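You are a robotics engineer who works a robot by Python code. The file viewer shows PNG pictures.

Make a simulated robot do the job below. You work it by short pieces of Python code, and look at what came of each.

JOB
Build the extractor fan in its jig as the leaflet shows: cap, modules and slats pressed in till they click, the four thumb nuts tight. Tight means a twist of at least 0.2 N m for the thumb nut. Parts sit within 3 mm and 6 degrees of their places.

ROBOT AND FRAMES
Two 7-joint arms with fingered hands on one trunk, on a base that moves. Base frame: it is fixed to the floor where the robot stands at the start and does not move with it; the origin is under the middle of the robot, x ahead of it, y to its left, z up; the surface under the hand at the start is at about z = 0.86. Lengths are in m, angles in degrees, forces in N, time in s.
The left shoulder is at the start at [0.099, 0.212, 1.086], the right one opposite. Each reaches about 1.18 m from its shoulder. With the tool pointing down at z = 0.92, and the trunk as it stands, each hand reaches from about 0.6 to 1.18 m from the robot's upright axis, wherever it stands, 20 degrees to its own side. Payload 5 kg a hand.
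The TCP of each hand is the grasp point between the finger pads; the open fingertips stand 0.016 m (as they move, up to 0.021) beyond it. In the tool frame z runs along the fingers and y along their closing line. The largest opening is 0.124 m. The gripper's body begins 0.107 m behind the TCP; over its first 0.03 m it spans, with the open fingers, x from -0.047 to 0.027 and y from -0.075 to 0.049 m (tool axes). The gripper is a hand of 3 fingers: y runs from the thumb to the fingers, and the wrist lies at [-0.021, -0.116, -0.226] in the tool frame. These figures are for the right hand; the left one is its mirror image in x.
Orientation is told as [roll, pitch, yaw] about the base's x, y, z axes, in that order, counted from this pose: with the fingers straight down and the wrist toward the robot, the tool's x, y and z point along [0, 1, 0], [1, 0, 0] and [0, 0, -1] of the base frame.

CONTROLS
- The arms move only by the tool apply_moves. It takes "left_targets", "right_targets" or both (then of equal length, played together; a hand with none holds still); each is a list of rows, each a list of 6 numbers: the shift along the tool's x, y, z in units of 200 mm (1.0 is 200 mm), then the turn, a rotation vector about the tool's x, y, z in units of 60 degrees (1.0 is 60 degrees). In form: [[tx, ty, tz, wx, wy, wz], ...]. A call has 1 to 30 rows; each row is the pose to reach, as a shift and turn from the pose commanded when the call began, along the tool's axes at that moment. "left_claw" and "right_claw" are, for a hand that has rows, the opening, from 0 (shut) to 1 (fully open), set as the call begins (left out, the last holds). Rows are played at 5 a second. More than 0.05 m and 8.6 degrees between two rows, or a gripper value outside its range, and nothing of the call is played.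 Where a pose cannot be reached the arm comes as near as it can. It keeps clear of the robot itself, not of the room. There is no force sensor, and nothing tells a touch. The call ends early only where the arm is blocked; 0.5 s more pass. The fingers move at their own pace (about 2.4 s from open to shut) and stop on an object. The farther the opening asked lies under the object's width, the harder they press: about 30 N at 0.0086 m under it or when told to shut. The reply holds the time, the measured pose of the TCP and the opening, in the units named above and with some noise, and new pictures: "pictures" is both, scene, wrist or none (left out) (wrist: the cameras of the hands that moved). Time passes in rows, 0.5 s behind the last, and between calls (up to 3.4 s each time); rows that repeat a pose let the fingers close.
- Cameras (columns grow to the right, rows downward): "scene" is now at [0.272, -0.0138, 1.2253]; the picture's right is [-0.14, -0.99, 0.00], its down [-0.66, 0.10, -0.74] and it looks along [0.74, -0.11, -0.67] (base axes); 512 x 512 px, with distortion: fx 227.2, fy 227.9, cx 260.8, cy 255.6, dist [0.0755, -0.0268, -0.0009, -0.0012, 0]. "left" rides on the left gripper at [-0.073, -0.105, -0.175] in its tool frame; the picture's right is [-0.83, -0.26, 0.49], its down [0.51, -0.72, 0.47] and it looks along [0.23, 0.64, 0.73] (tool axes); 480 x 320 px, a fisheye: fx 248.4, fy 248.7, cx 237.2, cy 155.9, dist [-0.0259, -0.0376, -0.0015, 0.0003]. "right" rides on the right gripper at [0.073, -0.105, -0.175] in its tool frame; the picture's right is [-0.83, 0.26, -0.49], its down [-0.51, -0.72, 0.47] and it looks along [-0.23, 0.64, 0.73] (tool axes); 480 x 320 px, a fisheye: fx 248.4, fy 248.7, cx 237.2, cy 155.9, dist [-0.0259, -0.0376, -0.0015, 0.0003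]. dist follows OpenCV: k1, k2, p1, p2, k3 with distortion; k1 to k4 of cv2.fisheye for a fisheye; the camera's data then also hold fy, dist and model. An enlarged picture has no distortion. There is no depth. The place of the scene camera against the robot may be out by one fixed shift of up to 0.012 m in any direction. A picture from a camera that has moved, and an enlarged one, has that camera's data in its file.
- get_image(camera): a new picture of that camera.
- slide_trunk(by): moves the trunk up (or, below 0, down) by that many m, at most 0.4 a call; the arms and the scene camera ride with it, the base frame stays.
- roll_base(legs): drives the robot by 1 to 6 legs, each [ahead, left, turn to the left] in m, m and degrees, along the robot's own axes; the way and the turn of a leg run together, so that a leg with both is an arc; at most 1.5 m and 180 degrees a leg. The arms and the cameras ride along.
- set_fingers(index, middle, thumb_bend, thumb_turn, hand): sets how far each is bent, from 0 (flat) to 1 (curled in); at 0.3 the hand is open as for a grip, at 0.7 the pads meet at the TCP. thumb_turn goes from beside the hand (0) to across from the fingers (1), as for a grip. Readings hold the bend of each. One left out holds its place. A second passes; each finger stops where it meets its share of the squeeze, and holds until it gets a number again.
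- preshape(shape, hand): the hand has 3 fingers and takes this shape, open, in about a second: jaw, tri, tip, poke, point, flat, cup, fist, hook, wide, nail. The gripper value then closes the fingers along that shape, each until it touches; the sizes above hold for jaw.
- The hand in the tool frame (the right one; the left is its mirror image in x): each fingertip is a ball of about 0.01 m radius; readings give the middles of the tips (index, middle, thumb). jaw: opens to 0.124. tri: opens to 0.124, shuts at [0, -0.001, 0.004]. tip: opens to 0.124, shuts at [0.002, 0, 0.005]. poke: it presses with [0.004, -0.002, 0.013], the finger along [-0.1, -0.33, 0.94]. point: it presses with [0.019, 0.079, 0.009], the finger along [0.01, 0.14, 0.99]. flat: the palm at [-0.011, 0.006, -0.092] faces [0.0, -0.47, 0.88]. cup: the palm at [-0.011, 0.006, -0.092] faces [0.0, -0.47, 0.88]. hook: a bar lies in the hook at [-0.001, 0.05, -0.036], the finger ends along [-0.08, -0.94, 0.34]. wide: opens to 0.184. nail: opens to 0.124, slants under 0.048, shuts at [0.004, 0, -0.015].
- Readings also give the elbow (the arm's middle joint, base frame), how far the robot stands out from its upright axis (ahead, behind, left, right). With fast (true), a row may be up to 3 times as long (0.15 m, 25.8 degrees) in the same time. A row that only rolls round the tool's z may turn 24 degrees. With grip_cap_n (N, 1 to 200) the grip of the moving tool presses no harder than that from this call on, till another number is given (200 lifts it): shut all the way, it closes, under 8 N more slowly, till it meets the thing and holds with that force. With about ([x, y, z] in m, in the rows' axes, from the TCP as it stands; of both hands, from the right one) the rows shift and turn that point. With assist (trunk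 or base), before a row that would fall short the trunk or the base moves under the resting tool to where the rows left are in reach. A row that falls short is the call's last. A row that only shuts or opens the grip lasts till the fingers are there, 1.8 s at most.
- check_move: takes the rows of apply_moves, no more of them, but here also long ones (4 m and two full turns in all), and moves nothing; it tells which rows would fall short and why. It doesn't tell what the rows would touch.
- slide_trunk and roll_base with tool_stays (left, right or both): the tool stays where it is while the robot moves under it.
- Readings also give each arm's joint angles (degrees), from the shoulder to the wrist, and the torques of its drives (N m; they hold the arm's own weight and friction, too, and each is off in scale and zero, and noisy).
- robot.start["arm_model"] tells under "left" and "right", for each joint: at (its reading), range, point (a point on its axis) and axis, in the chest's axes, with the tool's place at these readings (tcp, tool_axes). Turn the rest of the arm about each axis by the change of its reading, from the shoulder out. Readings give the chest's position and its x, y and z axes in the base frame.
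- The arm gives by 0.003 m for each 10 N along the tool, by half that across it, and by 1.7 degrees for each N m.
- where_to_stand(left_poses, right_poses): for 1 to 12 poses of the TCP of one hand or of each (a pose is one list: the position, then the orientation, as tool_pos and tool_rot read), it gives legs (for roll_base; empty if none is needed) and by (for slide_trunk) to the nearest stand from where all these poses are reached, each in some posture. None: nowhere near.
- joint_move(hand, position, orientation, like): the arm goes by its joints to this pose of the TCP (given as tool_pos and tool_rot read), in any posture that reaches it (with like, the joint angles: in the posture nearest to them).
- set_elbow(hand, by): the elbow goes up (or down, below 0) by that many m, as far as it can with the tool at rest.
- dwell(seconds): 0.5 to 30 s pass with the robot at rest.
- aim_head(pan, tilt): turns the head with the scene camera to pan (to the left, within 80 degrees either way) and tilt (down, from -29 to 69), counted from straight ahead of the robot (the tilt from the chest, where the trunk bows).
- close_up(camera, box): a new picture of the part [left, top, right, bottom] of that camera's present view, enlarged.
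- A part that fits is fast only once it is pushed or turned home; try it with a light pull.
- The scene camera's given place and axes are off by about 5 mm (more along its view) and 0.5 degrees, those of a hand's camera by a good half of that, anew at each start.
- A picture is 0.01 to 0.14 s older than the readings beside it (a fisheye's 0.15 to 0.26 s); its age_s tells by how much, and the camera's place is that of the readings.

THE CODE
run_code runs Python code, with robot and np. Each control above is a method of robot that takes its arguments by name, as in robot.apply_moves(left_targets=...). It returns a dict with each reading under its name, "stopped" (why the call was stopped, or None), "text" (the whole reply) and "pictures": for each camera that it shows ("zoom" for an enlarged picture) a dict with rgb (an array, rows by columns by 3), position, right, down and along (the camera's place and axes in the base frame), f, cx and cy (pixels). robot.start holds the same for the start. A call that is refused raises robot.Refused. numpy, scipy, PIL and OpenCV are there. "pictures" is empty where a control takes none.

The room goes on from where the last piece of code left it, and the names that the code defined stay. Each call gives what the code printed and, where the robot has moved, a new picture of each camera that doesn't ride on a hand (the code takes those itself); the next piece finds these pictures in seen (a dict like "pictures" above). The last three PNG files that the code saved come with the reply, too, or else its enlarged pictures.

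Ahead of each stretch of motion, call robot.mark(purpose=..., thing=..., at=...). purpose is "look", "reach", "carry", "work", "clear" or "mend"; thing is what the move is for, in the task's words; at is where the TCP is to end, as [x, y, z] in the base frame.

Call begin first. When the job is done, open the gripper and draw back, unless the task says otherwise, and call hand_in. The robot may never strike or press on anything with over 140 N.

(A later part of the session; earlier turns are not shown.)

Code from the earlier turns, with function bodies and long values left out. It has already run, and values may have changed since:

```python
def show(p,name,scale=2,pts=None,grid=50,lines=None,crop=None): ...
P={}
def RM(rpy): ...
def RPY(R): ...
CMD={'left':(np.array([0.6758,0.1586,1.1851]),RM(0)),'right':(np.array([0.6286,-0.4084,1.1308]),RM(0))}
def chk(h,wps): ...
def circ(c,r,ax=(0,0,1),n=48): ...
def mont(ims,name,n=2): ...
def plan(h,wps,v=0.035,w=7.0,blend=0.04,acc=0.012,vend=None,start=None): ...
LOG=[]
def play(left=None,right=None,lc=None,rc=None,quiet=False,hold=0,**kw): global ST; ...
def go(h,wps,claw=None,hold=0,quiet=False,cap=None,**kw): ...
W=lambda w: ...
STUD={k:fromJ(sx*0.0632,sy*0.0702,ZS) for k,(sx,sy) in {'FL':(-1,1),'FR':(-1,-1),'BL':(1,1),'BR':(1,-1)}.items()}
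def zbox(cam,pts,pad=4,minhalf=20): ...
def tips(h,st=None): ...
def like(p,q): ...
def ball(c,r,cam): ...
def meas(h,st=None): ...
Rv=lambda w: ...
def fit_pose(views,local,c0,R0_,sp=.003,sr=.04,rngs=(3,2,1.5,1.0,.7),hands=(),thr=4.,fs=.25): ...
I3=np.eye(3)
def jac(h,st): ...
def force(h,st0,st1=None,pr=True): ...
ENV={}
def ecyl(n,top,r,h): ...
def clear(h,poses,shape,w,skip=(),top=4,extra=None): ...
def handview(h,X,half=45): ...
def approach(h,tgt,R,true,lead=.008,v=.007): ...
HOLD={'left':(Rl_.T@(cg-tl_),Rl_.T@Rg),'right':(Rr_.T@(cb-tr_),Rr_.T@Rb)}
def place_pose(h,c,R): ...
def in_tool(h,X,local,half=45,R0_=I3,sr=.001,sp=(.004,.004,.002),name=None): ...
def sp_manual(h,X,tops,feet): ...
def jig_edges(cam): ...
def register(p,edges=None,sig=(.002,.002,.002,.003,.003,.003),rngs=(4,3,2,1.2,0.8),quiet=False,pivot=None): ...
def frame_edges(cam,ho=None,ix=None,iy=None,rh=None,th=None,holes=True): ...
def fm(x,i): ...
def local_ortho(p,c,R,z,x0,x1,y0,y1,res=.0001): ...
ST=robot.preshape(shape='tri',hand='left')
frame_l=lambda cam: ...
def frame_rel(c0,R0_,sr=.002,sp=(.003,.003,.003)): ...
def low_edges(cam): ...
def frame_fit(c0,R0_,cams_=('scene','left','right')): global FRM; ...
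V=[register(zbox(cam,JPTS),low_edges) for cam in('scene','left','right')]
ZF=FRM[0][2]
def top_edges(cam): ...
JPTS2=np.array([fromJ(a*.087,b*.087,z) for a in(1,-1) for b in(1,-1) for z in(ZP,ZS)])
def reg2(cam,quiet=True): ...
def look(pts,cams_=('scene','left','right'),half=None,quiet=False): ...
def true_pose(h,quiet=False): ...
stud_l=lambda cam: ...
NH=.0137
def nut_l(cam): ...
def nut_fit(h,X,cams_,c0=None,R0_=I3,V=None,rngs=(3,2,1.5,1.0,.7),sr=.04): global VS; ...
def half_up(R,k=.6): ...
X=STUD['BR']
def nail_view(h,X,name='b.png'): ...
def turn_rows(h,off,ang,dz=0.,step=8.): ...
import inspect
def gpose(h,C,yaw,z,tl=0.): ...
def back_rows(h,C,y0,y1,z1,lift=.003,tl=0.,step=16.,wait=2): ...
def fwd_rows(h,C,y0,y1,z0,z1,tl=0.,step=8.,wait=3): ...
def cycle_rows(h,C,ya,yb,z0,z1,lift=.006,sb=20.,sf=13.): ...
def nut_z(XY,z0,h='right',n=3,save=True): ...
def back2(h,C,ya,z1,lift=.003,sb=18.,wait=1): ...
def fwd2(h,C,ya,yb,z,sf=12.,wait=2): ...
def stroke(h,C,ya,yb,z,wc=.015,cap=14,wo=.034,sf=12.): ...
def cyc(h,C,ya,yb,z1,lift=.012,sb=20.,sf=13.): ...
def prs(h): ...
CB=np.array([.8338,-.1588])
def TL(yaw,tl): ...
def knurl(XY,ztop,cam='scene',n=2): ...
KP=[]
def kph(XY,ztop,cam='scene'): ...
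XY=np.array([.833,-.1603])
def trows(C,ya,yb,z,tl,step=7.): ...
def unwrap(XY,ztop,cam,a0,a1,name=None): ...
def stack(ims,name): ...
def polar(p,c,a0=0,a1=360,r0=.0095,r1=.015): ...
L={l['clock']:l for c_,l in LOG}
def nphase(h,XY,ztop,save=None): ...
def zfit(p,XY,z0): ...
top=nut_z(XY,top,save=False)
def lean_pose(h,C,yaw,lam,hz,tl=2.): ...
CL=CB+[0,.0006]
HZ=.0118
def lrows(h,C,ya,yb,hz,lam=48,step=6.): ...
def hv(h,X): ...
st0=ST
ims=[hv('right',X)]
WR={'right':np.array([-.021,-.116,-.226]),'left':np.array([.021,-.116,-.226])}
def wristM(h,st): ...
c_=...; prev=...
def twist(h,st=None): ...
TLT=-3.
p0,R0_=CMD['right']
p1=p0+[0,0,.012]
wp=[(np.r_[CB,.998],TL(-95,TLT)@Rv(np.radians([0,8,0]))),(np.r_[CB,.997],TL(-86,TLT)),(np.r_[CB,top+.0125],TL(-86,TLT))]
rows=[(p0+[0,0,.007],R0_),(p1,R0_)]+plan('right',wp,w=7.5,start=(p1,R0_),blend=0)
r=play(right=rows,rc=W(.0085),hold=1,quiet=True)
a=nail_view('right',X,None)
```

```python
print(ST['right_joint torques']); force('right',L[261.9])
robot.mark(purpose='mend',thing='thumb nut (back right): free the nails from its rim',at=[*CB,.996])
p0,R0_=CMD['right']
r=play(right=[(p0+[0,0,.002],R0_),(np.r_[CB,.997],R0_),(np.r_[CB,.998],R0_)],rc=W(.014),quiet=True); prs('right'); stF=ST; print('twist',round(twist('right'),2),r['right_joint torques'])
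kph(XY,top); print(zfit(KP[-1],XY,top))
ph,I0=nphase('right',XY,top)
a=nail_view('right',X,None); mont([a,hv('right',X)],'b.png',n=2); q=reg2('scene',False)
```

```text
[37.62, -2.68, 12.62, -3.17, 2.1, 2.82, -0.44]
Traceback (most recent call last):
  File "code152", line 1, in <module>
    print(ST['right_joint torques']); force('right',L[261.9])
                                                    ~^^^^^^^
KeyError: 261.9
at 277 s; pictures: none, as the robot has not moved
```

```python
L={l['clock']:l for c_,l in LOG}; force('right',L[261.9])
robot.mark(purpose='mend',thing='thumb nut (back right): free the nails from its rim',at=[*CB,.996])
p0,R0_=CMD['right']
r=play(right=[(p0+[0,0,.002],R0_),(np.r_[CB,.997],R0_),(np.r_[CB,.998],R0_)],rc=W(.014),quiet=True); prs('right'); stF=ST; print('twist',round(twist('right'),2),r['right_joint torques'])
kph(XY,top); print(zfit(KP[-1],XY,top))
ph,I0=nphase('right',XY,top)
a=nail_view('right',X,None); mont([a,hv('right',X)],'b.png',n=2); q=reg2('scene',False)
```

```text
force on hand [13.8 -2.5  0.2] resid [-1.27 -0.19  0.57  0.71 -0.16  0.06 -0.07]
t 278.5 err [-0.5 -0.9 -0.6] [0.1, -3.1, -86.0] w 0.0144 tips [[1.9, 16.6, 4.4], [0.1, -17.7, 4.6]]
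twist 0.28 [41.19, -1.82, 12.48, -7.37, -0.69, 1.15, 0.29]
knurl phase16 9.0 (amp 1.0)  phase32 0.3 (amp 6.3)
13.65
ridge phase 12.3 amp 0.25 mm yaw -86.0 phase-yaw 8.3
reg scene [ 0.5 -0.9  0.3] [-0.11 -0.07  0.07] bias 0.02 [(160, 253, 0.14)] [0.4  0.1  0.23]
at 278 s; pictures: scene, b.png
```

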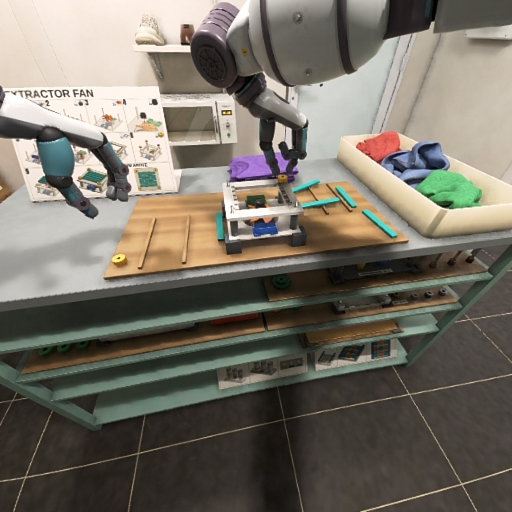

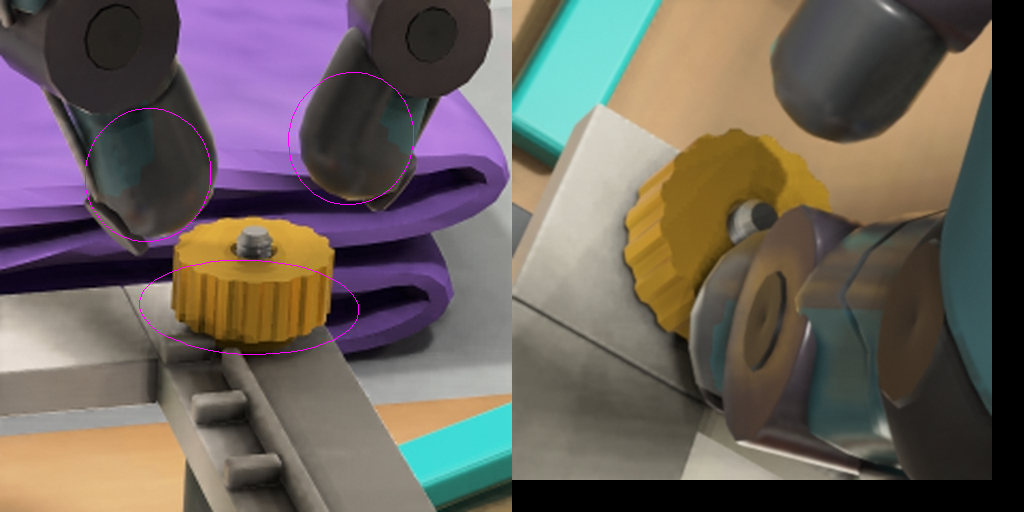

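```python
print({k:v for k,v in P.items() if 'nut' in k}); print(list(ENV))
ENV['nutBR']=ecyl(np.array([.833,-.1603,ZF+.0137]),.0127,.0137) if 'ecyl' in globals() else None
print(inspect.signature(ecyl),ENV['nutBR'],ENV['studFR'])
N1=np.array(P['nutB1']); N2=np.array(P['nutB2'])
V=look([N1+[.02,.02,0],N1-[.02,.02,.015],N2+[.02,.02,0],N2-[.02,.02,.015]],('scene','left','right'),half=25)
mont([show(p,None,1,lines=[circ(N1,.0126),circ(N2,.0126)],grid=0) for p in V],'a.png',n=3)
```

```text
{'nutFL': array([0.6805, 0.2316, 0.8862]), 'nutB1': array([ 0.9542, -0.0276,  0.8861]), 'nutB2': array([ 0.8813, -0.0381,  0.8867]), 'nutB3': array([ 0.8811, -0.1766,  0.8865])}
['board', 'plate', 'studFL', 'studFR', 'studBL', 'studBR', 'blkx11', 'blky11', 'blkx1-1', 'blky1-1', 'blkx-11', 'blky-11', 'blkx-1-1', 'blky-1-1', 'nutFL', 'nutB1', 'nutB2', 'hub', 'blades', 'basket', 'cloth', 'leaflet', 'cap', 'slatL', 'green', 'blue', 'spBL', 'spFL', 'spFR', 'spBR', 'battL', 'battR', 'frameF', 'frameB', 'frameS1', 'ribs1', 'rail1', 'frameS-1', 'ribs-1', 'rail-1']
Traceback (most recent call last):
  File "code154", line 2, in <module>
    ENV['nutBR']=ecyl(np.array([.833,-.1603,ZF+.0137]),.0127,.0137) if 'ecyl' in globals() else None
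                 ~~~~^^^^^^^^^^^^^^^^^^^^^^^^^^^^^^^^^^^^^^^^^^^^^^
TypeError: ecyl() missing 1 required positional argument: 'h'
at 278 s; pictures: none, as the robot has not moved
```

```python
ENV['nutBR']=('c',np.array([.833,-.1603,ZF+.0137]),.0127,.0137)
N1=np.array(P['nutB1']); N2=np.array(P['nutB2'])
V=look([N1+[.02,.02,0],N1-[.02,.02,.015],N2+[.02,.02,0],N2-[.02,.02,.015]],('scene','left','right'),half=25)
mont([show(p,None,1,lines=[circ(N1,.0126),circ(N2,.0126)],grid=0) for p in V],'a.png',n=3)
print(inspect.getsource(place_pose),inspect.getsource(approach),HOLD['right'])
```

```text
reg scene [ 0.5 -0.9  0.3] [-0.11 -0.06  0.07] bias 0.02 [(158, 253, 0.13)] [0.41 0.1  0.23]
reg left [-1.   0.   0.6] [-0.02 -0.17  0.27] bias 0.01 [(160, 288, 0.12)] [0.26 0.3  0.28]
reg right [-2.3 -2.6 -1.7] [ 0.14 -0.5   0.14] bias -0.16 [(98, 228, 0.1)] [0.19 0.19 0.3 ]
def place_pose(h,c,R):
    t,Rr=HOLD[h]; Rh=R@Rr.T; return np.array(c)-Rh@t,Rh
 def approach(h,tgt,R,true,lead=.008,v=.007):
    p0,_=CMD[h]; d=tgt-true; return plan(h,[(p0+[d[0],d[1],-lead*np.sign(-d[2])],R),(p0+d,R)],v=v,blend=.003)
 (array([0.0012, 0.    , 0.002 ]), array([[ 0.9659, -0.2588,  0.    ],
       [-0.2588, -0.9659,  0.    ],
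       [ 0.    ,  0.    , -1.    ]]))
at 278 s; pictures: a.png
```

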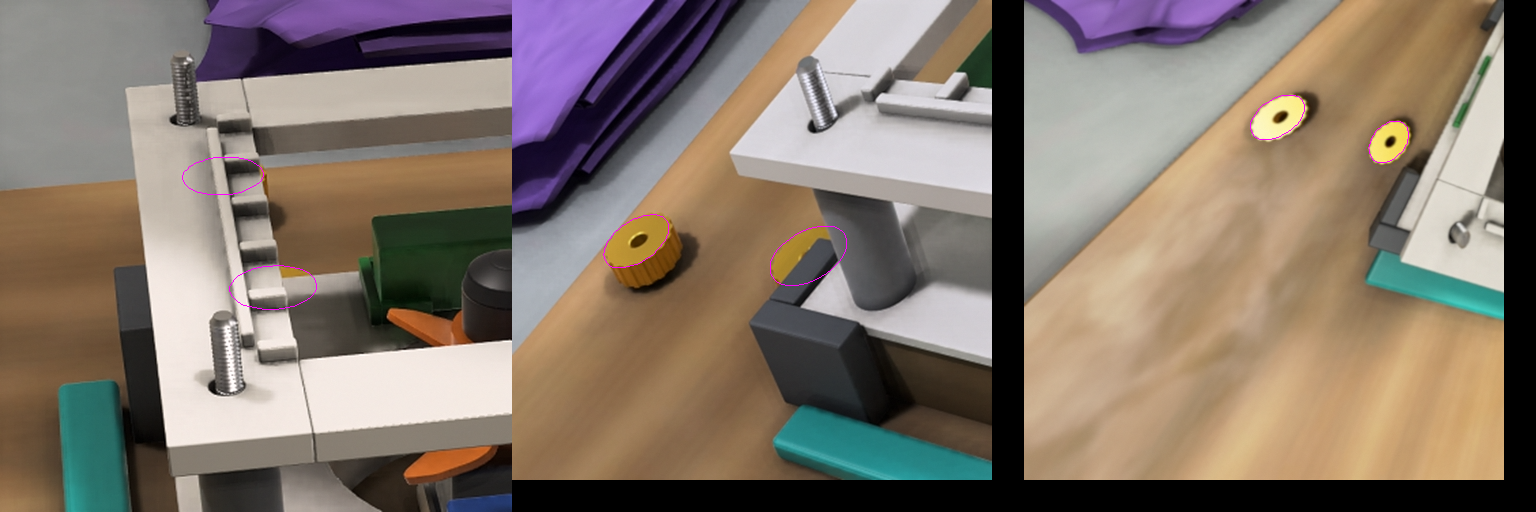

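```python
print(JPTS2); print(STUD)
q=reg2('scene'); E=top_edges(np.array(q['position'])) if True else None
show(q,'a.png',2,lines=[[e[:3],e[:3]+e[3:6]*.001] for e in E],grid=0)
```

```text
[[ 0.8524 -0.0018  0.9063]
 [ 0.8524 -0.0018  0.9803]
 [ 0.8562 -0.1758  0.9063]
 [ 0.8562 -0.1758  0.9803]
 [ 0.6784 -0.0057  0.9063]
 [ 0.6784 -0.0057  0.9803]
 [ 0.6823 -0.1796  0.9063]
 [ 0.6823 -0.1796  0.9803]]
{'FL': array([ 0.702 , -0.0212,  0.9815]), 'FR': array([ 0.7051, -0.1632,  0.9815]), 'BL': array([ 0.8299, -0.0184,  0.9815]), 'BR': array([ 0.8329, -0.1603,  0.9815])}
at 278 s; pictures: a.png
```

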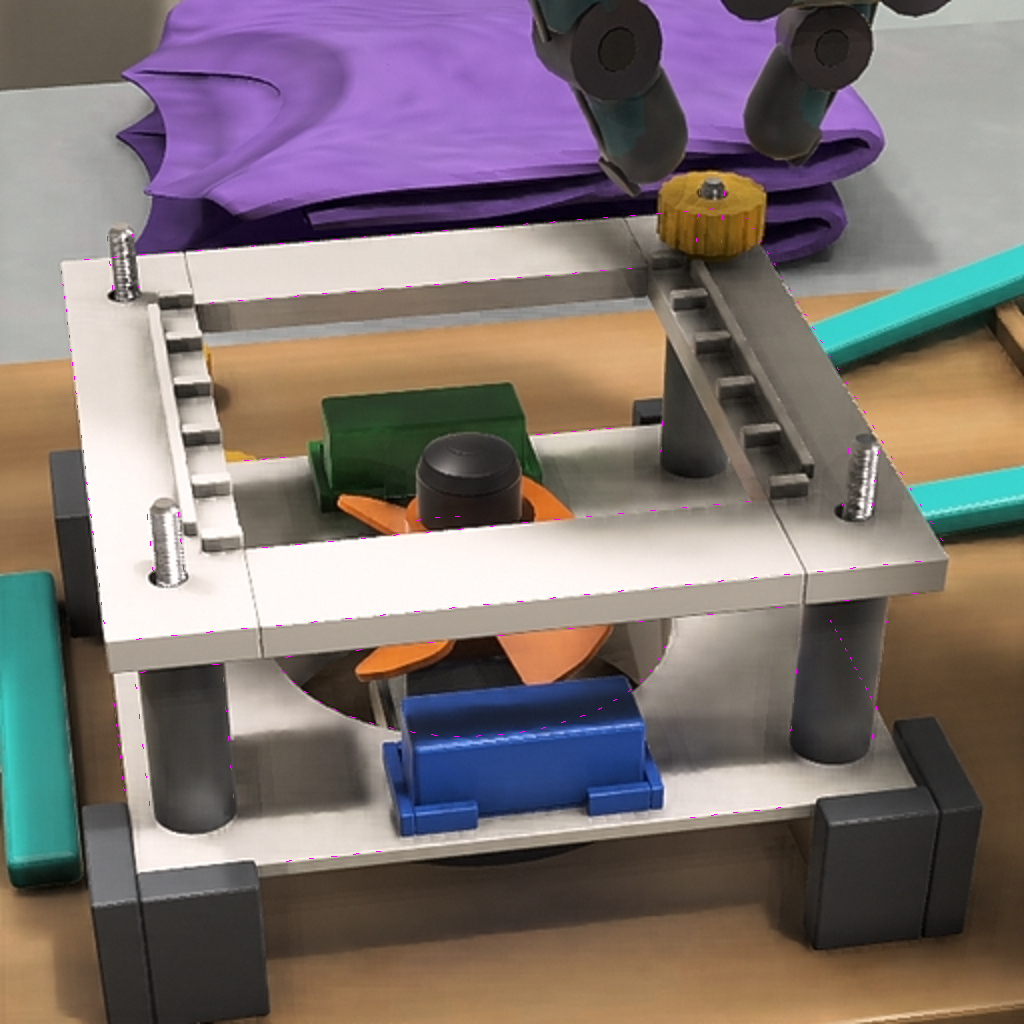

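```python
YP=-70
R=RM(YP); pin=np.array([.0012,0,0]); tg=np.r_[N1[:2],.906]-R@pin
wp=[([.842,-.150,1.018],-84),([.925,-.06,1.005],-75),(tg+[0,0,.05],YP),(tg,YP)]
rows=plan('right',wp,blend=.03); print(len(rows),clear('right',rows+[(tg-[0,0,.018],R)],'tip',.038,skip=('nutB1','board')))
print(chk('right',[(p,o) for p,o in wp]+[(tg-[0,0,.018],YP)]))
robot.mark(purpose='reach',thing='thumb nut',at=[*tg[:2],.888])
r=play(right=rows,rc=W(.039),hold=1)
c,R_,p=in_tool('right',N1,nut_l,half=40)
show(p,'a.png',1,lines=[circ(c,.0126),circ(c,.0034)]+[ball(t,.0095,p['position']) for t in tips('right')[[0,2]]],grid=0)
```

```text
10 nutBR 18.5 (row 0, [0.002 0.03  0.005]); leaflet 20.1 (row 8, [ 0.073 -0.105 -0.18 ]); studBR 21.7 (row 0, [0.002 0.03  0.005]); frameB 24.8 (row 0, [ 0.    -0.032  0.011])
every row is in reach
right fingertips at the last pose, as now bent (base frame): [[0.96, -0.044, 0.884], [0.939, -0.028, 0.946], [0.946, -0.012, 0.885]]
right pos [ 0.9518 -0.0279  0.9027] rot [0.0, -0.3, -70.1] err mm [-1.3  0.1 -3.3] deg [-0.3 -0.1 -0.1] w 0.0369 tips [[0.0016, 0.0291, 0.0045], [-0.013, -0.0049, -0.0572], [0.0, -0.0298, 0.0033]]
   q [141.9, 3.9, -118.1, 56.3, -94.5, 94.8, -62.4] tq [46.59, 1.2, 9.74, -7.99, -1.04, 0.57, 0.31]
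t 280.9 stopped None chest [0.0822, -0.0006, 1.1024]
fit [ 0.9546 -0.026   0.8889] shift mm [0.4 1.7 2.8] xyz deg [-0.  0. -0.] [(72, 92)] sd [0.17 0.6  0.95] [0.1 0.1 0.1]
  in tool [ 3.3 -0.9 13.8]
at 281 s; pictures: scene, a.png
```

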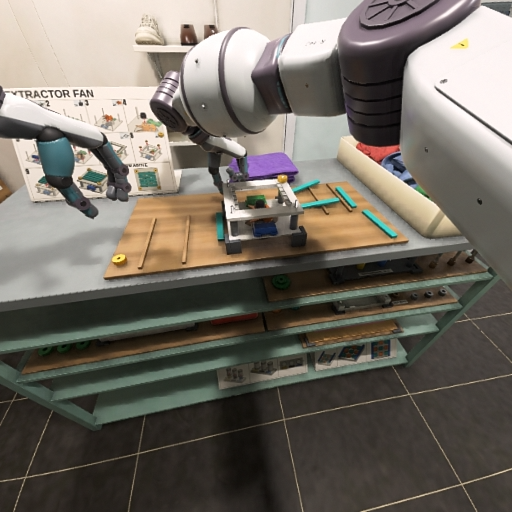

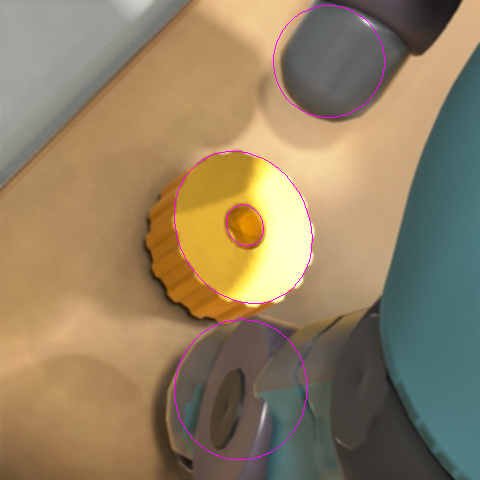

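```python
q=reg2('left',False); pl=like(zbox('left',[N1+[0,0,.012]],minhalf=27),q)
show(pl,'a.png',2,lines=[circ(N1,.0126)]+[ball(t,r_,pl['position']) for t,r_ in zip(tips('right')[[0,2]],(.0087,.01))],grid=0)
c2,_=fit_pose([pl],nut_l,N1,I3,sp=np.array([.002,.002,.0001]),sr=.001)
tp,tR=true_pose('right')
```

```text
reg left [-1.2  1.2  1. ] [0.06 0.02 0.25] bias 0.05 [(157, 288, 0.15)] [0.25 0.33 0.28]
fit [ 0.9537 -0.028   0.8861] shift mm [-0.5 -0.4 -0. ] xyz deg [-0. -0.  0.] [(71, 99)] sd [0.18 0.14 0.1 ] [0.1 0.1 0.1]
reg right [-3.3 -3.9 -3.9] [-0.03 -0.12  0.08] bias 0.31 [(77, 283, 0.11)] [0.75 0.33 0.44]
  true-read mm [-3.3 -3.7 -3.5]
at 281 s; pictures: a.png
```

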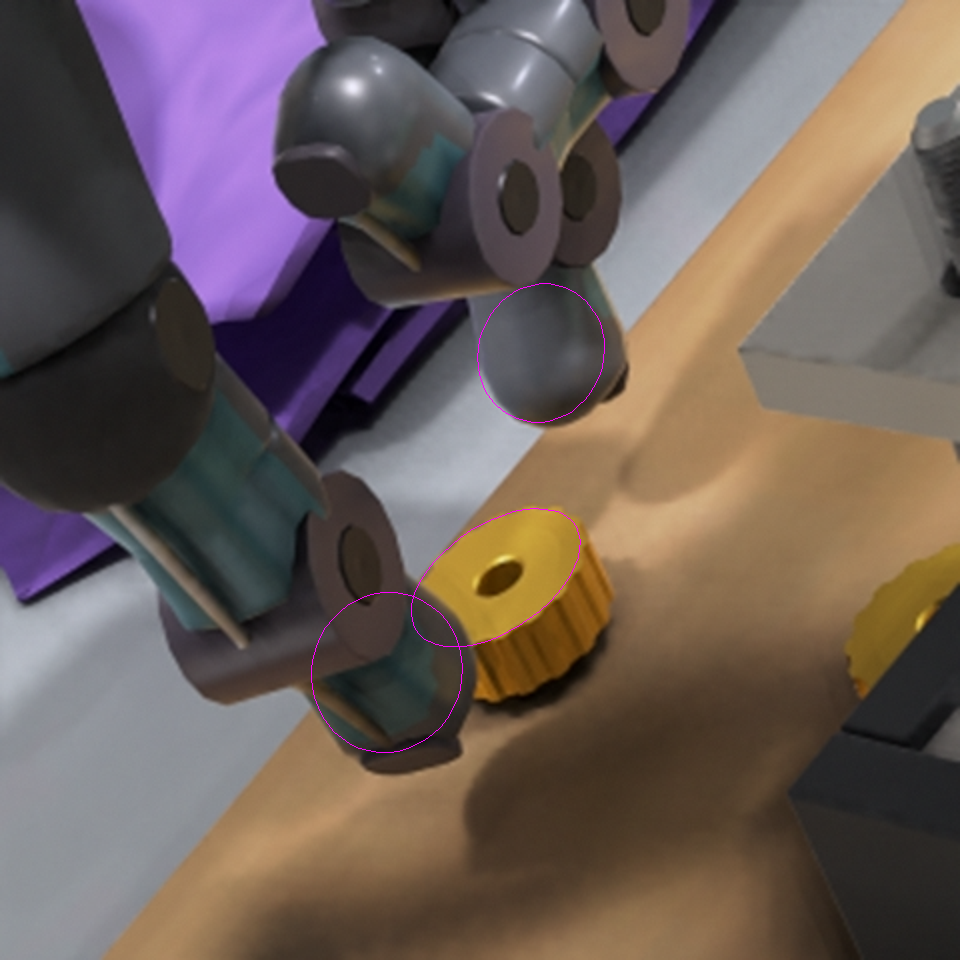

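```python
p0,R0_=CMD['right']; tg=p0+R0_@np.array([.001,.0006,0]); tg[2]=.892
r=go('right',[(tg,YP)],v=.008,hold=1)
c,R_,p=in_tool('right',N1,nut_l,half=40,sp=(.004,.004,.001))
q=reg2('left'); pl=like(zbox('left',[N1+[0,0,.005]],minhalf=27),q)
mont([show(p,None,1,lines=[circ(c,.0126),circ(c,.0034)],grid=0),show(pl,None,1,lines=[circ(N1,.0126)]+[ball(t,r_,pl['position']) for t,r_ in zip(tips('right')[[0,2]],(.0087,.01))],grid=0)],'a.png',n=2)
```

```text
right pos [ 0.9536 -0.0287  0.8913] rot [0.0, -0.3, -70.1] err mm [-0.6 -0.4 -0.7] deg [-0.3 -0.1 -0.1] w 0.0369 tips [[0.0016, 0.0291, 0.0045], [-0.013, -0.0049, -0.0572], [0.0, -0.0298, 0.0033]]
   q [141.1, 3.9, -118.3, 56.2, -94.9, 94.3, -62.0] tq [47.11, 2.9, 9.53, -7.44, -1.02, 0.58, 0.33]
t 281.8 stopped None chest [0.0821, -0.0006, 1.1024]
fit [ 0.9549 -0.0258  0.8868] shift mm [0.7 1.8 0.7] xyz deg [-0. -0. -0.] [(73, 93)] sd [0.15 0.48 0.72] [0.1 0.1 0.1]
  in tool [ 2.2 -2.3  4.5]
at 282 s; pictures: scene, a.png
```

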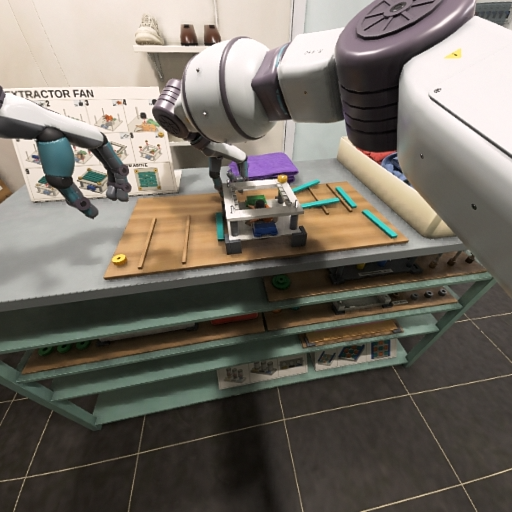

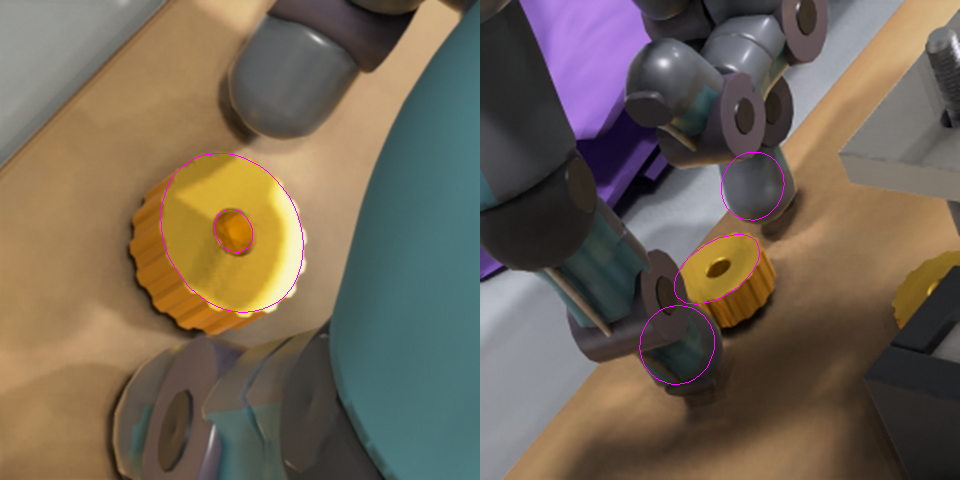

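```python
p0,R0_=CMD['right']; tg=p0+R0_@np.array([.0008,-.0012,.0015])
r=play(right=[(tg,R0_)]*5,rc=W(.014),grip_cap_n=11,quiet=True); prs('right')
c,R_,p=in_tool('right',N1,nut_l,half=40,sp=(.004,.004,.001))
show(p,'a.png',1,lines=[circ(c,.0126),circ(c,.0034)],grid=0)
```

```text
t 283.2 err [-1.9 -0.8 -0.9] [0.0, -0.3, -70.1] w 0.0216 tips [[2.3, 19.6, 4.8], [0.2, -20.9, 3.1]]
fit [ 0.956  -0.0251  0.8865] shift mm [1.8 2.6 0.4] xyz deg [-0.  0.  0.] [(49, 72)] sd [0.14 0.61 0.89] [0.1 0.1 0.1]
  in tool [ 4.1 -1.2  3.1]
at 283 s; pictures: scene, a.png
```

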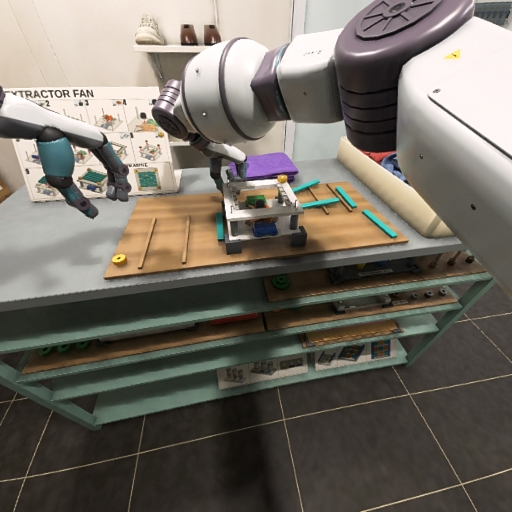

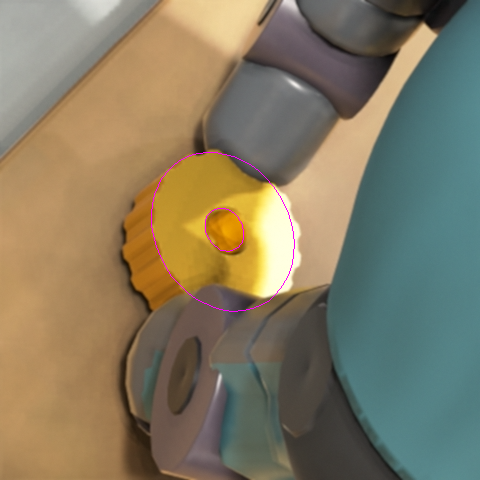

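```python
for k in ('nutB1',): ENV.pop(k,None)
X=STUD['FR']; YQ=-10; HOLD['right']=(np.array([.003,-.001,.003]),I3)
p0,R0_=CMD['right']; R=RM(YQ); tg=np.r_[X[:2],X[2]+.007+NH]-R@HOLD['right'][0]
wp=[(p0+[0,0,.02],YP,.012),(p0+[-.005,-.005,.135],YP+8),(tg+[.02,.012,.022],YQ-4),(tg,YQ,.012)]
rows=plan('right',wp,blend=.035); print(len(rows),clear('right',rows,'tip',.022,skip=('board',),extra=np.array([[.003,0,.010,.014]])))
print(chk('right',[(w[0],w[1]) for w in wp]+[(tg-[0,0,.02],y) for y in (-10,-50,-95,-142,-90,-30,38)]))
robot.mark(purpose='carry',thing='thumb nut',at=[*tg[:2],.985])
r=play(right=rows,hold=2)
c,b,R_=nut_fit('right',X,('scene','right'),rngs=(5,3,2,1.5,1.0,.7))
```

```text
17 studFR -0.3 (row 16, [0.003 0.    0.01 ]); ribs-1 14.5 (row 16, [0.003 0.    0.01 ]); rail-1 16.1 (row 16, [0.003 0.    0.01 ]); frameF 16.7 (row 16, [0.003 0.    0.01 ])
every row is in reach
right fingertips at the last pose, as now bent (base frame): [[0.72, -0.153, 0.981], [0.709, -0.181, 1.052], [0.689, -0.18, 0.983]]
right pos [ 0.7066 -0.1669  1.0068] rot [-0.1, 0.0, -10.0] err mm [ 1.  -0.5  1.6] deg [-0.1  0.  -0. ] w 0.0218 tips [[0.0017, 0.0188, 0.0047], [-0.0119, -0.0037, -0.0712], [0.0002, -0.0209, 0.0031]]
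   q [152.1, 51.7, -101.7, 121.7, -108.4, 82.5, -99.1] tq [29.79, -7.83, 15.5, -5.37, -1.05, -0.04, 0.31]
t 287.2 stopped None chest [0.0811, 0.0003, 1.1003]
reg scene [-0.3 -1.1  0.7] [-0.07 -0.08  0.17] bias -0.02 [(171, 253, 0.13)] [0.43 0.1  0.24]
reg right [ 0.4 -1.4 -0.2] [ 0.16 -0.2   0.21] bias 0.08 [(159, 226, 0.1)] [0.17 0.08 0.2 ]
fit [ 0.705  -0.1641  1.0033] shift mm [-1.2 -0.3 -0.5] xyz deg [-1.5 -0.8  0. ] [(22, 26), (49, 68)] sd [0.24 0.2  0.35] [1.  1.3 2.3]
foot - stud tip [ 0.  -1.2  8.1] top above frame 38.7 tilt [-0.8  1.5]
at 287 s; pictures: scene, a.png
```

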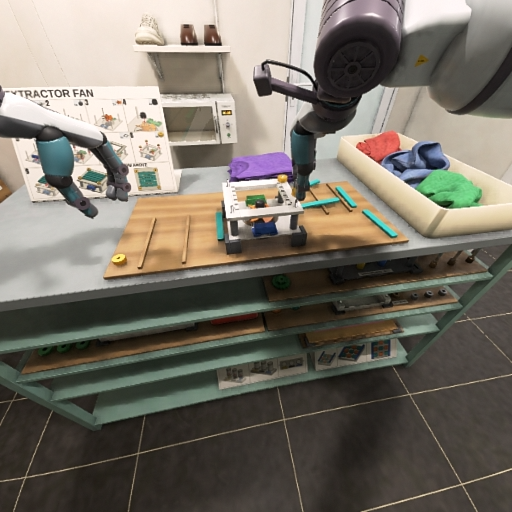

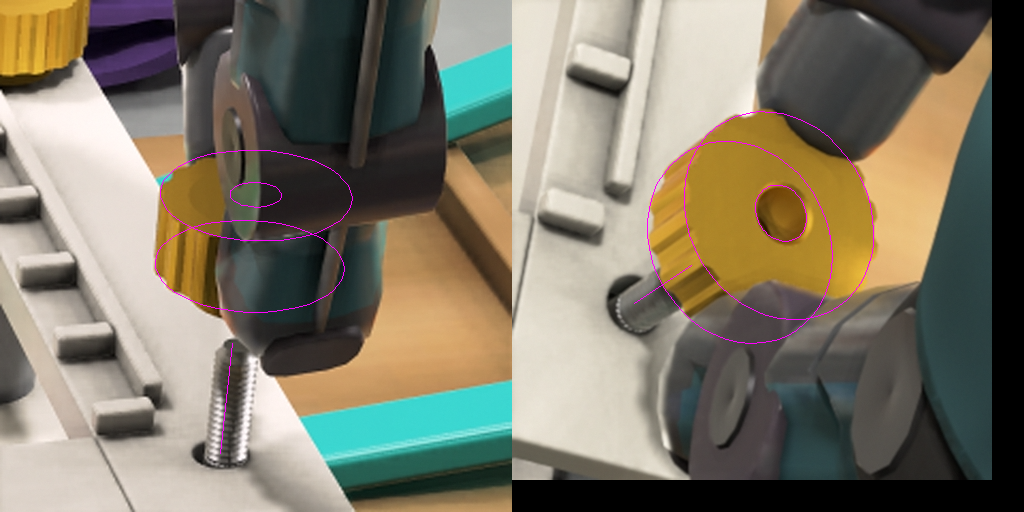

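```python
p0,R0_=CMD['right']; st0=ST; d=np.array([0,.0005,0])
r=go('right',[(p0+d-[0,0,.004],R0_),(p0+d-[0,0,.0105],R0_)],v=.005,blend=.002,hold=1); force('right',st0)
c,b,R_=nut_fit('right',X,('scene','right'),c0=c+d-[0,0,.011],rngs=(4,3,2,1.5,1.0,.7))
```

```text
right pos [ 0.7067 -0.1659  0.9961] rot [-0.1, 0.0, -10.0] err mm [ 1.1 -0.   1.4] deg [-0.1  0.  -0. ] w 0.0218 tips [[0.0017, 0.0188, 0.0047], [-0.0119, -0.0037, -0.0712], [0.0002, -0.0209, 0.0031]]
   q [151.3, 51.7, -102.0, 122.1, -109.3, 82.2, -98.4] tq [30.0, -6.27, 15.12, -4.82, -1.16, -0.18, 0.36]
t 288.1 stopped None chest [0.0811, 0.0002, 1.1002]
force on hand [-0.6 -0.   0.4] resid [ 0.38  1.57 -0.24  0.74 -0.02 -0.1   0.04]
reg scene [-0.7 -0.7  0.9] [-0.15 -0.08 -0.03] bias 0.06 [(174, 253, 0.17)] [0.47 0.1  0.26]
reg right [ 0.4 -1.5  1.8] [ 0.18 -0.17  0.09] bias 0.09 [(152, 225, 0.1)] [0.18 0.08 0.22]
fit [ 0.706  -0.1641  0.9922] shift mm [ 1.1 -0.5 -0. ] xyz deg [-1.8 -2.6  0.1] [(12, 25), (46, 69)] sd [0.27 0.24 0.41] [1.2 1.4 2.3]
foot - stud tip [ 1.5 -1.3 -2.9] top above frame 27.7 tilt [-2.6  1.8]
at 288 s; pictures: scene, a.png
```

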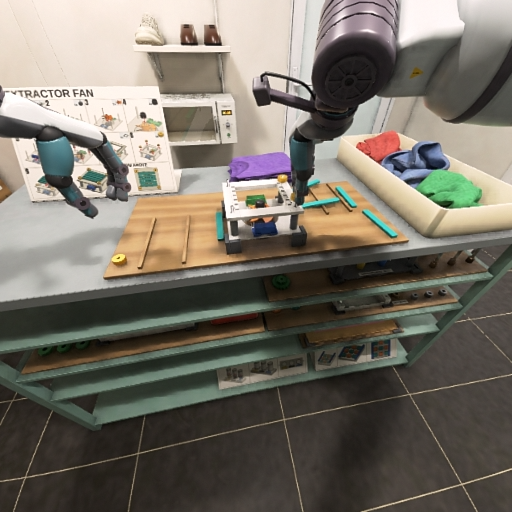

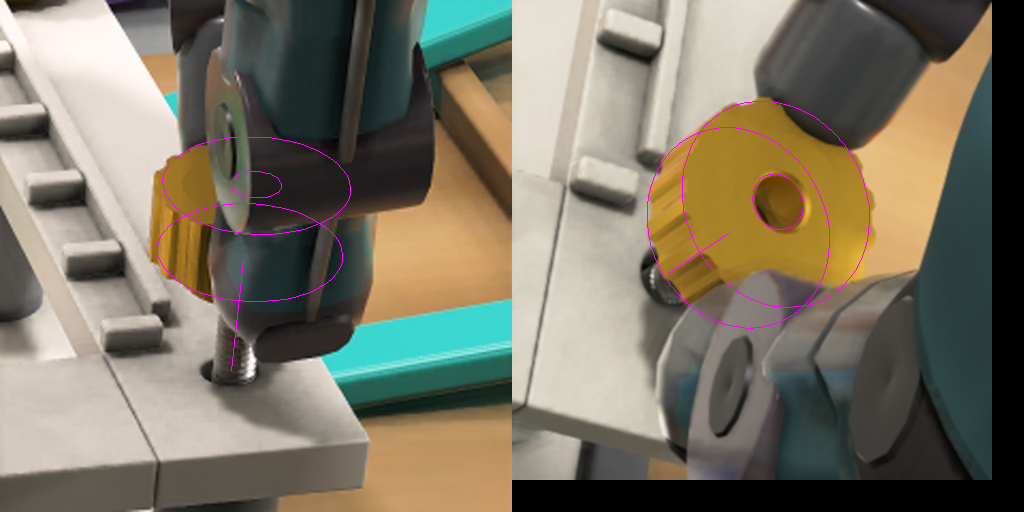

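```python
p0,R0_=CMD['right']
r=go('right',[(p0-[0,0,.0105],R0_)],v=.005,quiet=True); prs('right'); force('right',st0)
c,b,R_=nut_fit('right',X,('scene','right'),c0=np.r_[X[0],X[1]-.0005,ZF+.018],rngs=(3,2,1.5,1.0,.7),sr=.01)
```

```text
t 289.1 err [-1.1 -0.3  1.2] [-0.1, 0.0, -10.0] w 0.0218 tips [[1.7, 18.8, 4.7], [0.2, -20.9, 3.1]]
force on hand [-0.9 -0.2  1.9] resid [ 0.24  0.56 -0.13  0.23  0.   -0.01  0.07]
reg scene [-0.5 -0.7  0.8] [-0.06 -0.08 -0.08] bias 0.09 [(181, 252, 0.14)] [0.46 0.1  0.25]
reg right [ 0.8 -2.   0. ] [ 0.2  -0.08 -0.09] bias 0.08 [(156, 225, 0.1)] [0.19 0.08 0.22]
fit [ 0.7046 -0.1634  0.9827] shift mm [-0.5  0.3  0.2] xyz deg [-0.2 -0.1  0. ] [(17, 27), (48, 72)] sd [0.24 0.18 0.34] [0.5 0.5 0.6]
foot - stud tip [ -0.5  -0.2 -12.5] top above frame 18.2 tilt [-0.1  0.2]
at 289 s; pictures: scene, a.png
```

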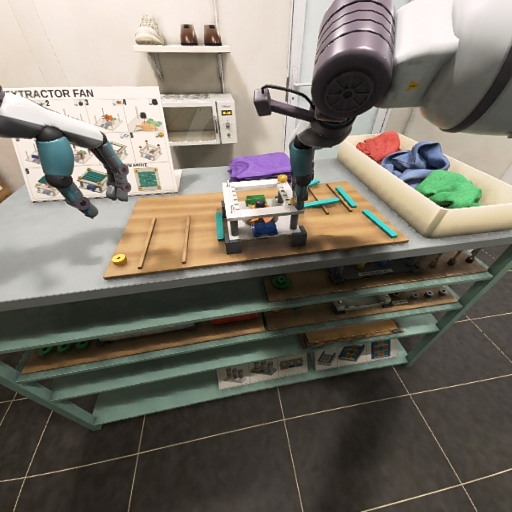

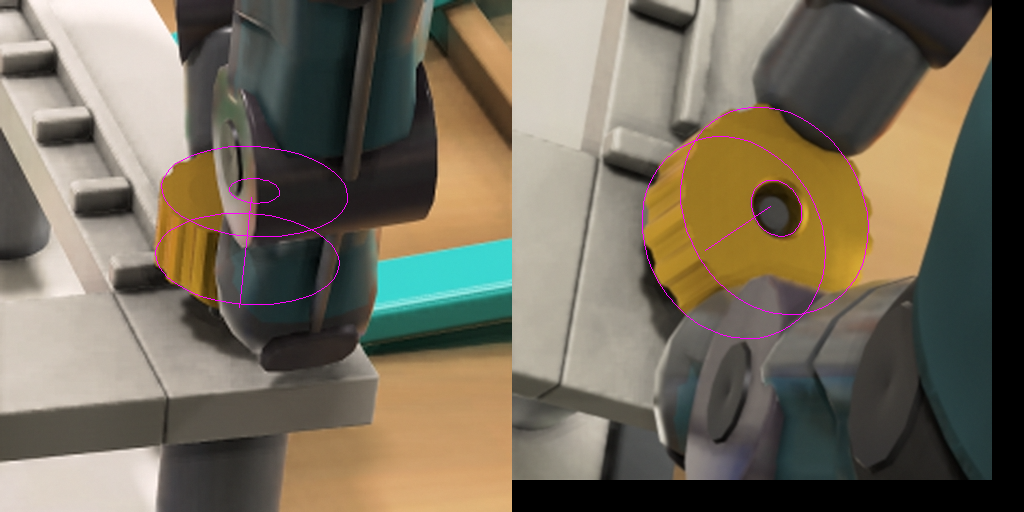

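```python
robot.mark(purpose='work',thing='thumb nut (front right): turn down',at=[.706,-.162,.988])
r=play(right=turn_rows('right',(.0026,-.001),-85,dz=-.0006),quiet=True); prs('right')
XYF=np.array([.7049,-.1635]); top=nut_z(XYF,ZF+.0177); CF=np.array([.7061,-.1618])
def release_back(h,C,ya,zt,sb=20.):
    p0,R0_=CMD[h]; y0=RPY(R0_)[2]; P_=lambda z:np.array([C[0],C[1],z]); out=[(p0,R0_),(p0+[0,0,.001],R0_),((p0+P_(zt))/2,RM(y0+1)),(P_(zt),RM(y0+8))]
    n=int(np.ceil((ya-y0-8)/sb))+1; s=np.r_[0,np.cumsum(np.r_[.75,np.ones(n-2),.5])]; s/=s[-1]
    return out+[(P_(zt),RM(y0+8+(ya-y0-8)*u)) for u in s[1:]]
r=play(right=release_back('right',CF,38,top+.019),rc=W(.030),quiet=True); prs('right')
t0=top; top=nut_z(XYF,top)
r=play(right=[CMD['right']]+cyc('right',CF,38,-142,top+.0070),rc=W(.014),quiet=True); prs('right')
top=nut_z(XYF,top-.0004); a=nail_view('right',X)
```

```text
t 291.9 err [0.6 1.1 1. ] [0.1, 0.1, -95.4] w 0.0226 tips [[1.4, 19.1, 3.7], [0.2, -20.9, 3.1]]
nut top above frame mm [17.45 17.45 17.44] y -0.1637
t 295.4 err [-1.1 -0.1  0.6] [-0.4, 0.1, 38.3] w 0.0325 tips [[1.6, 25.2, 4.9], [0.1, -26.6, 3.2]]
nut top above frame mm [17.61 17.6  17.61] y -0.1638
t 300.9 err [-1.1 -1.7  4.6] [0.4, 0.2, -142.0] w 0.0104 tips [[3.5, 11.0, 4.3], [0.4, -15.9, 4.7]]
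nut top above frame mm [17.1 17.1 17.1] y -0.1628
at 301 s; pictures: scene, a.png, b.png
```

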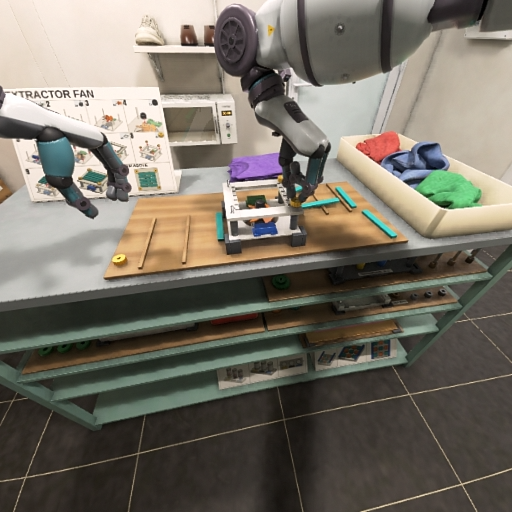

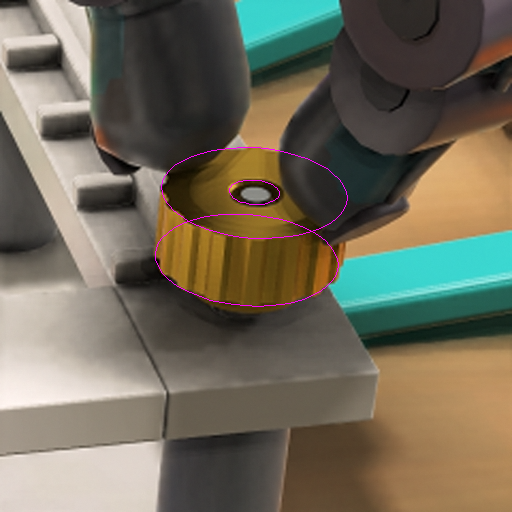

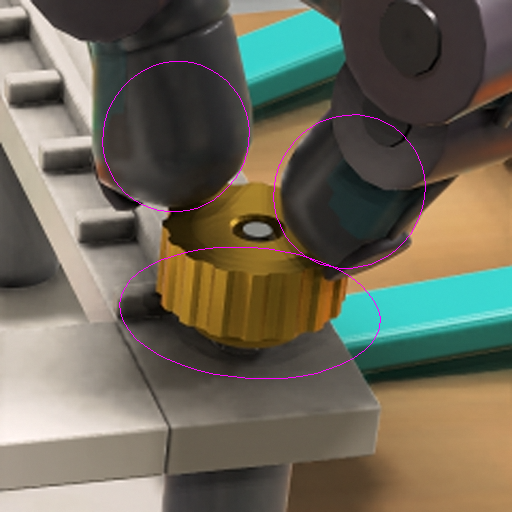

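```python
CF=np.array([.7056,-.1622])
def rundown(h,C,XY_,top,ya,yb,nmax,wnow,stop=.01385):
    k='lc' if h=='left' else 'rc'
    for i in range(nmax):
        w=.0172 if top-ZF>.0158 else .014
        z=top+(.0059 if w>.016 else .0071)
        a={h:cyc(h,C,ya,yb,z),k:W(w) if w!=wnow else None}; wnow=w
        r=play(quiet=True,**a); prs(h)
        t0=top; top=nut_z(XY_,top-.0004,h=h,n=1)
        if t0-top<.0002 or r['stopped'] or 'short' in r['text'] or top-ZF<stop: break
    return top,wnow
top,wn=rundown('right',CF,XYF,top,38,-142,4,.014); a=nail_view('right',X)
```

```text
t 307.2 err [ 0.3 -1.7  2.8] [0.4, 0.3, -141.8] w 0.0209 tips [[2.3, 19.2, 5.3], [-0.3, -20.1, 2.7]]
nut top above frame mm [16.63] y -0.1633
t 313.4 err [ 0.2 -1.4  3.3] [0.0, 0.1, -141.9] w 0.018 tips [[1.9, 18.1, 5.4], [0.5, -20.2, 4.3]]
nut top above frame mm [16.29] y -0.163
t 319.5 err [-2.  -1.5  1.4] [0.3, 0.0, -142.3] w 0.0164 tips [[1.9, 18.1, 5.4], [0.5, -20.2, 4.3]]
nut top above frame mm [15.82] y -0.1634
t 325.8 err [-1.2 -1.6  2.5] [-0.1, 0.0, -141.7] w 0.0168 tips [[1.9, 18.1, 5.4], [0.5, -20.2, 4.3]]
nut top above frame mm [15.38] y -0.1634
at 326 s; pictures: scene, a.png, b.png
```

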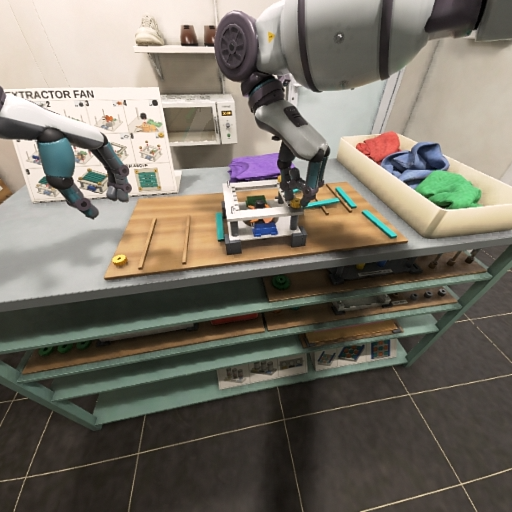

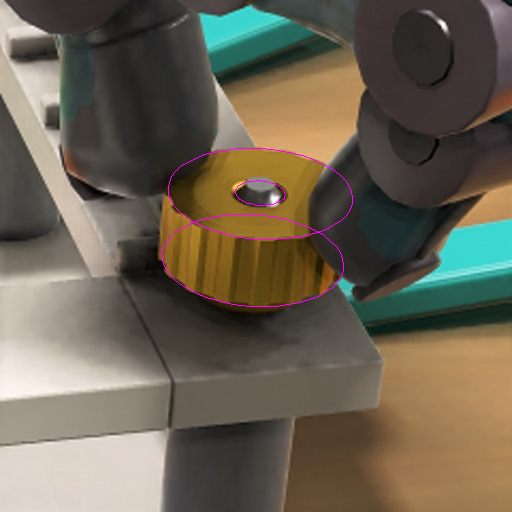

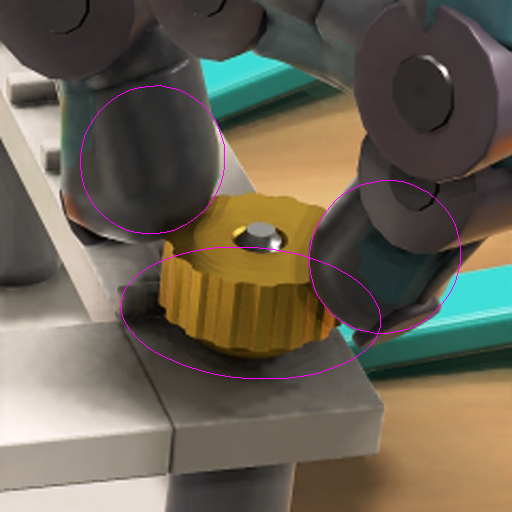

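```python
top,wn=rundown('right',CF,XYF,top,38,-142,5,wn,stop=.0136); a=nail_view('right',X); print('twist',twist('right'))
```

```text
t 332.1 err [-2.6 -0.7  2.9] [0.0, 0.1, -141.7] w 0.0133 tips [[3.2, 15.9, 5.7], [-0.6, -18.4, 4.1]]
nut top above frame mm [15.17] y -0.163
t 338.4 err [-0.6 -2.   2.9] [-0.1, 0.0, -141.8] w 0.0142 tips [[1.5, 16.7, 4.4], [-0.1, -18.7, 4.0]]
nut top above frame mm [14.64] y -0.1634
t 344.7 err [-1.6 -2.2  3.3] [0.0, 0.2, -141.6] w 0.0143 tips [[2.9, 15.2, 5.2], [0.8, -17.5, 2.7]]
nut top above frame mm [14.26] y -0.1632
t 351.1 err [-1.1  0.1  2.4] [0.1, 0.1, -142.0] w 0.014 tips [[2.1, 16.0, 4.3], [0.1, -18.3, 3.9]]
nut top above frame mm [13.91] y -0.1634
t 357.6 err [-0.6 -0.9  4.3] [0.1, 0.0, -141.9] w 0.0139 tips [[3.3, 15.4, 3.7], [-0.3, -16.7, 3.6]]
nut top above frame mm [13.79] y -0.1633
twist 0.2394403710971339
at 358 s; pictures: scene, a.png, b.png
```

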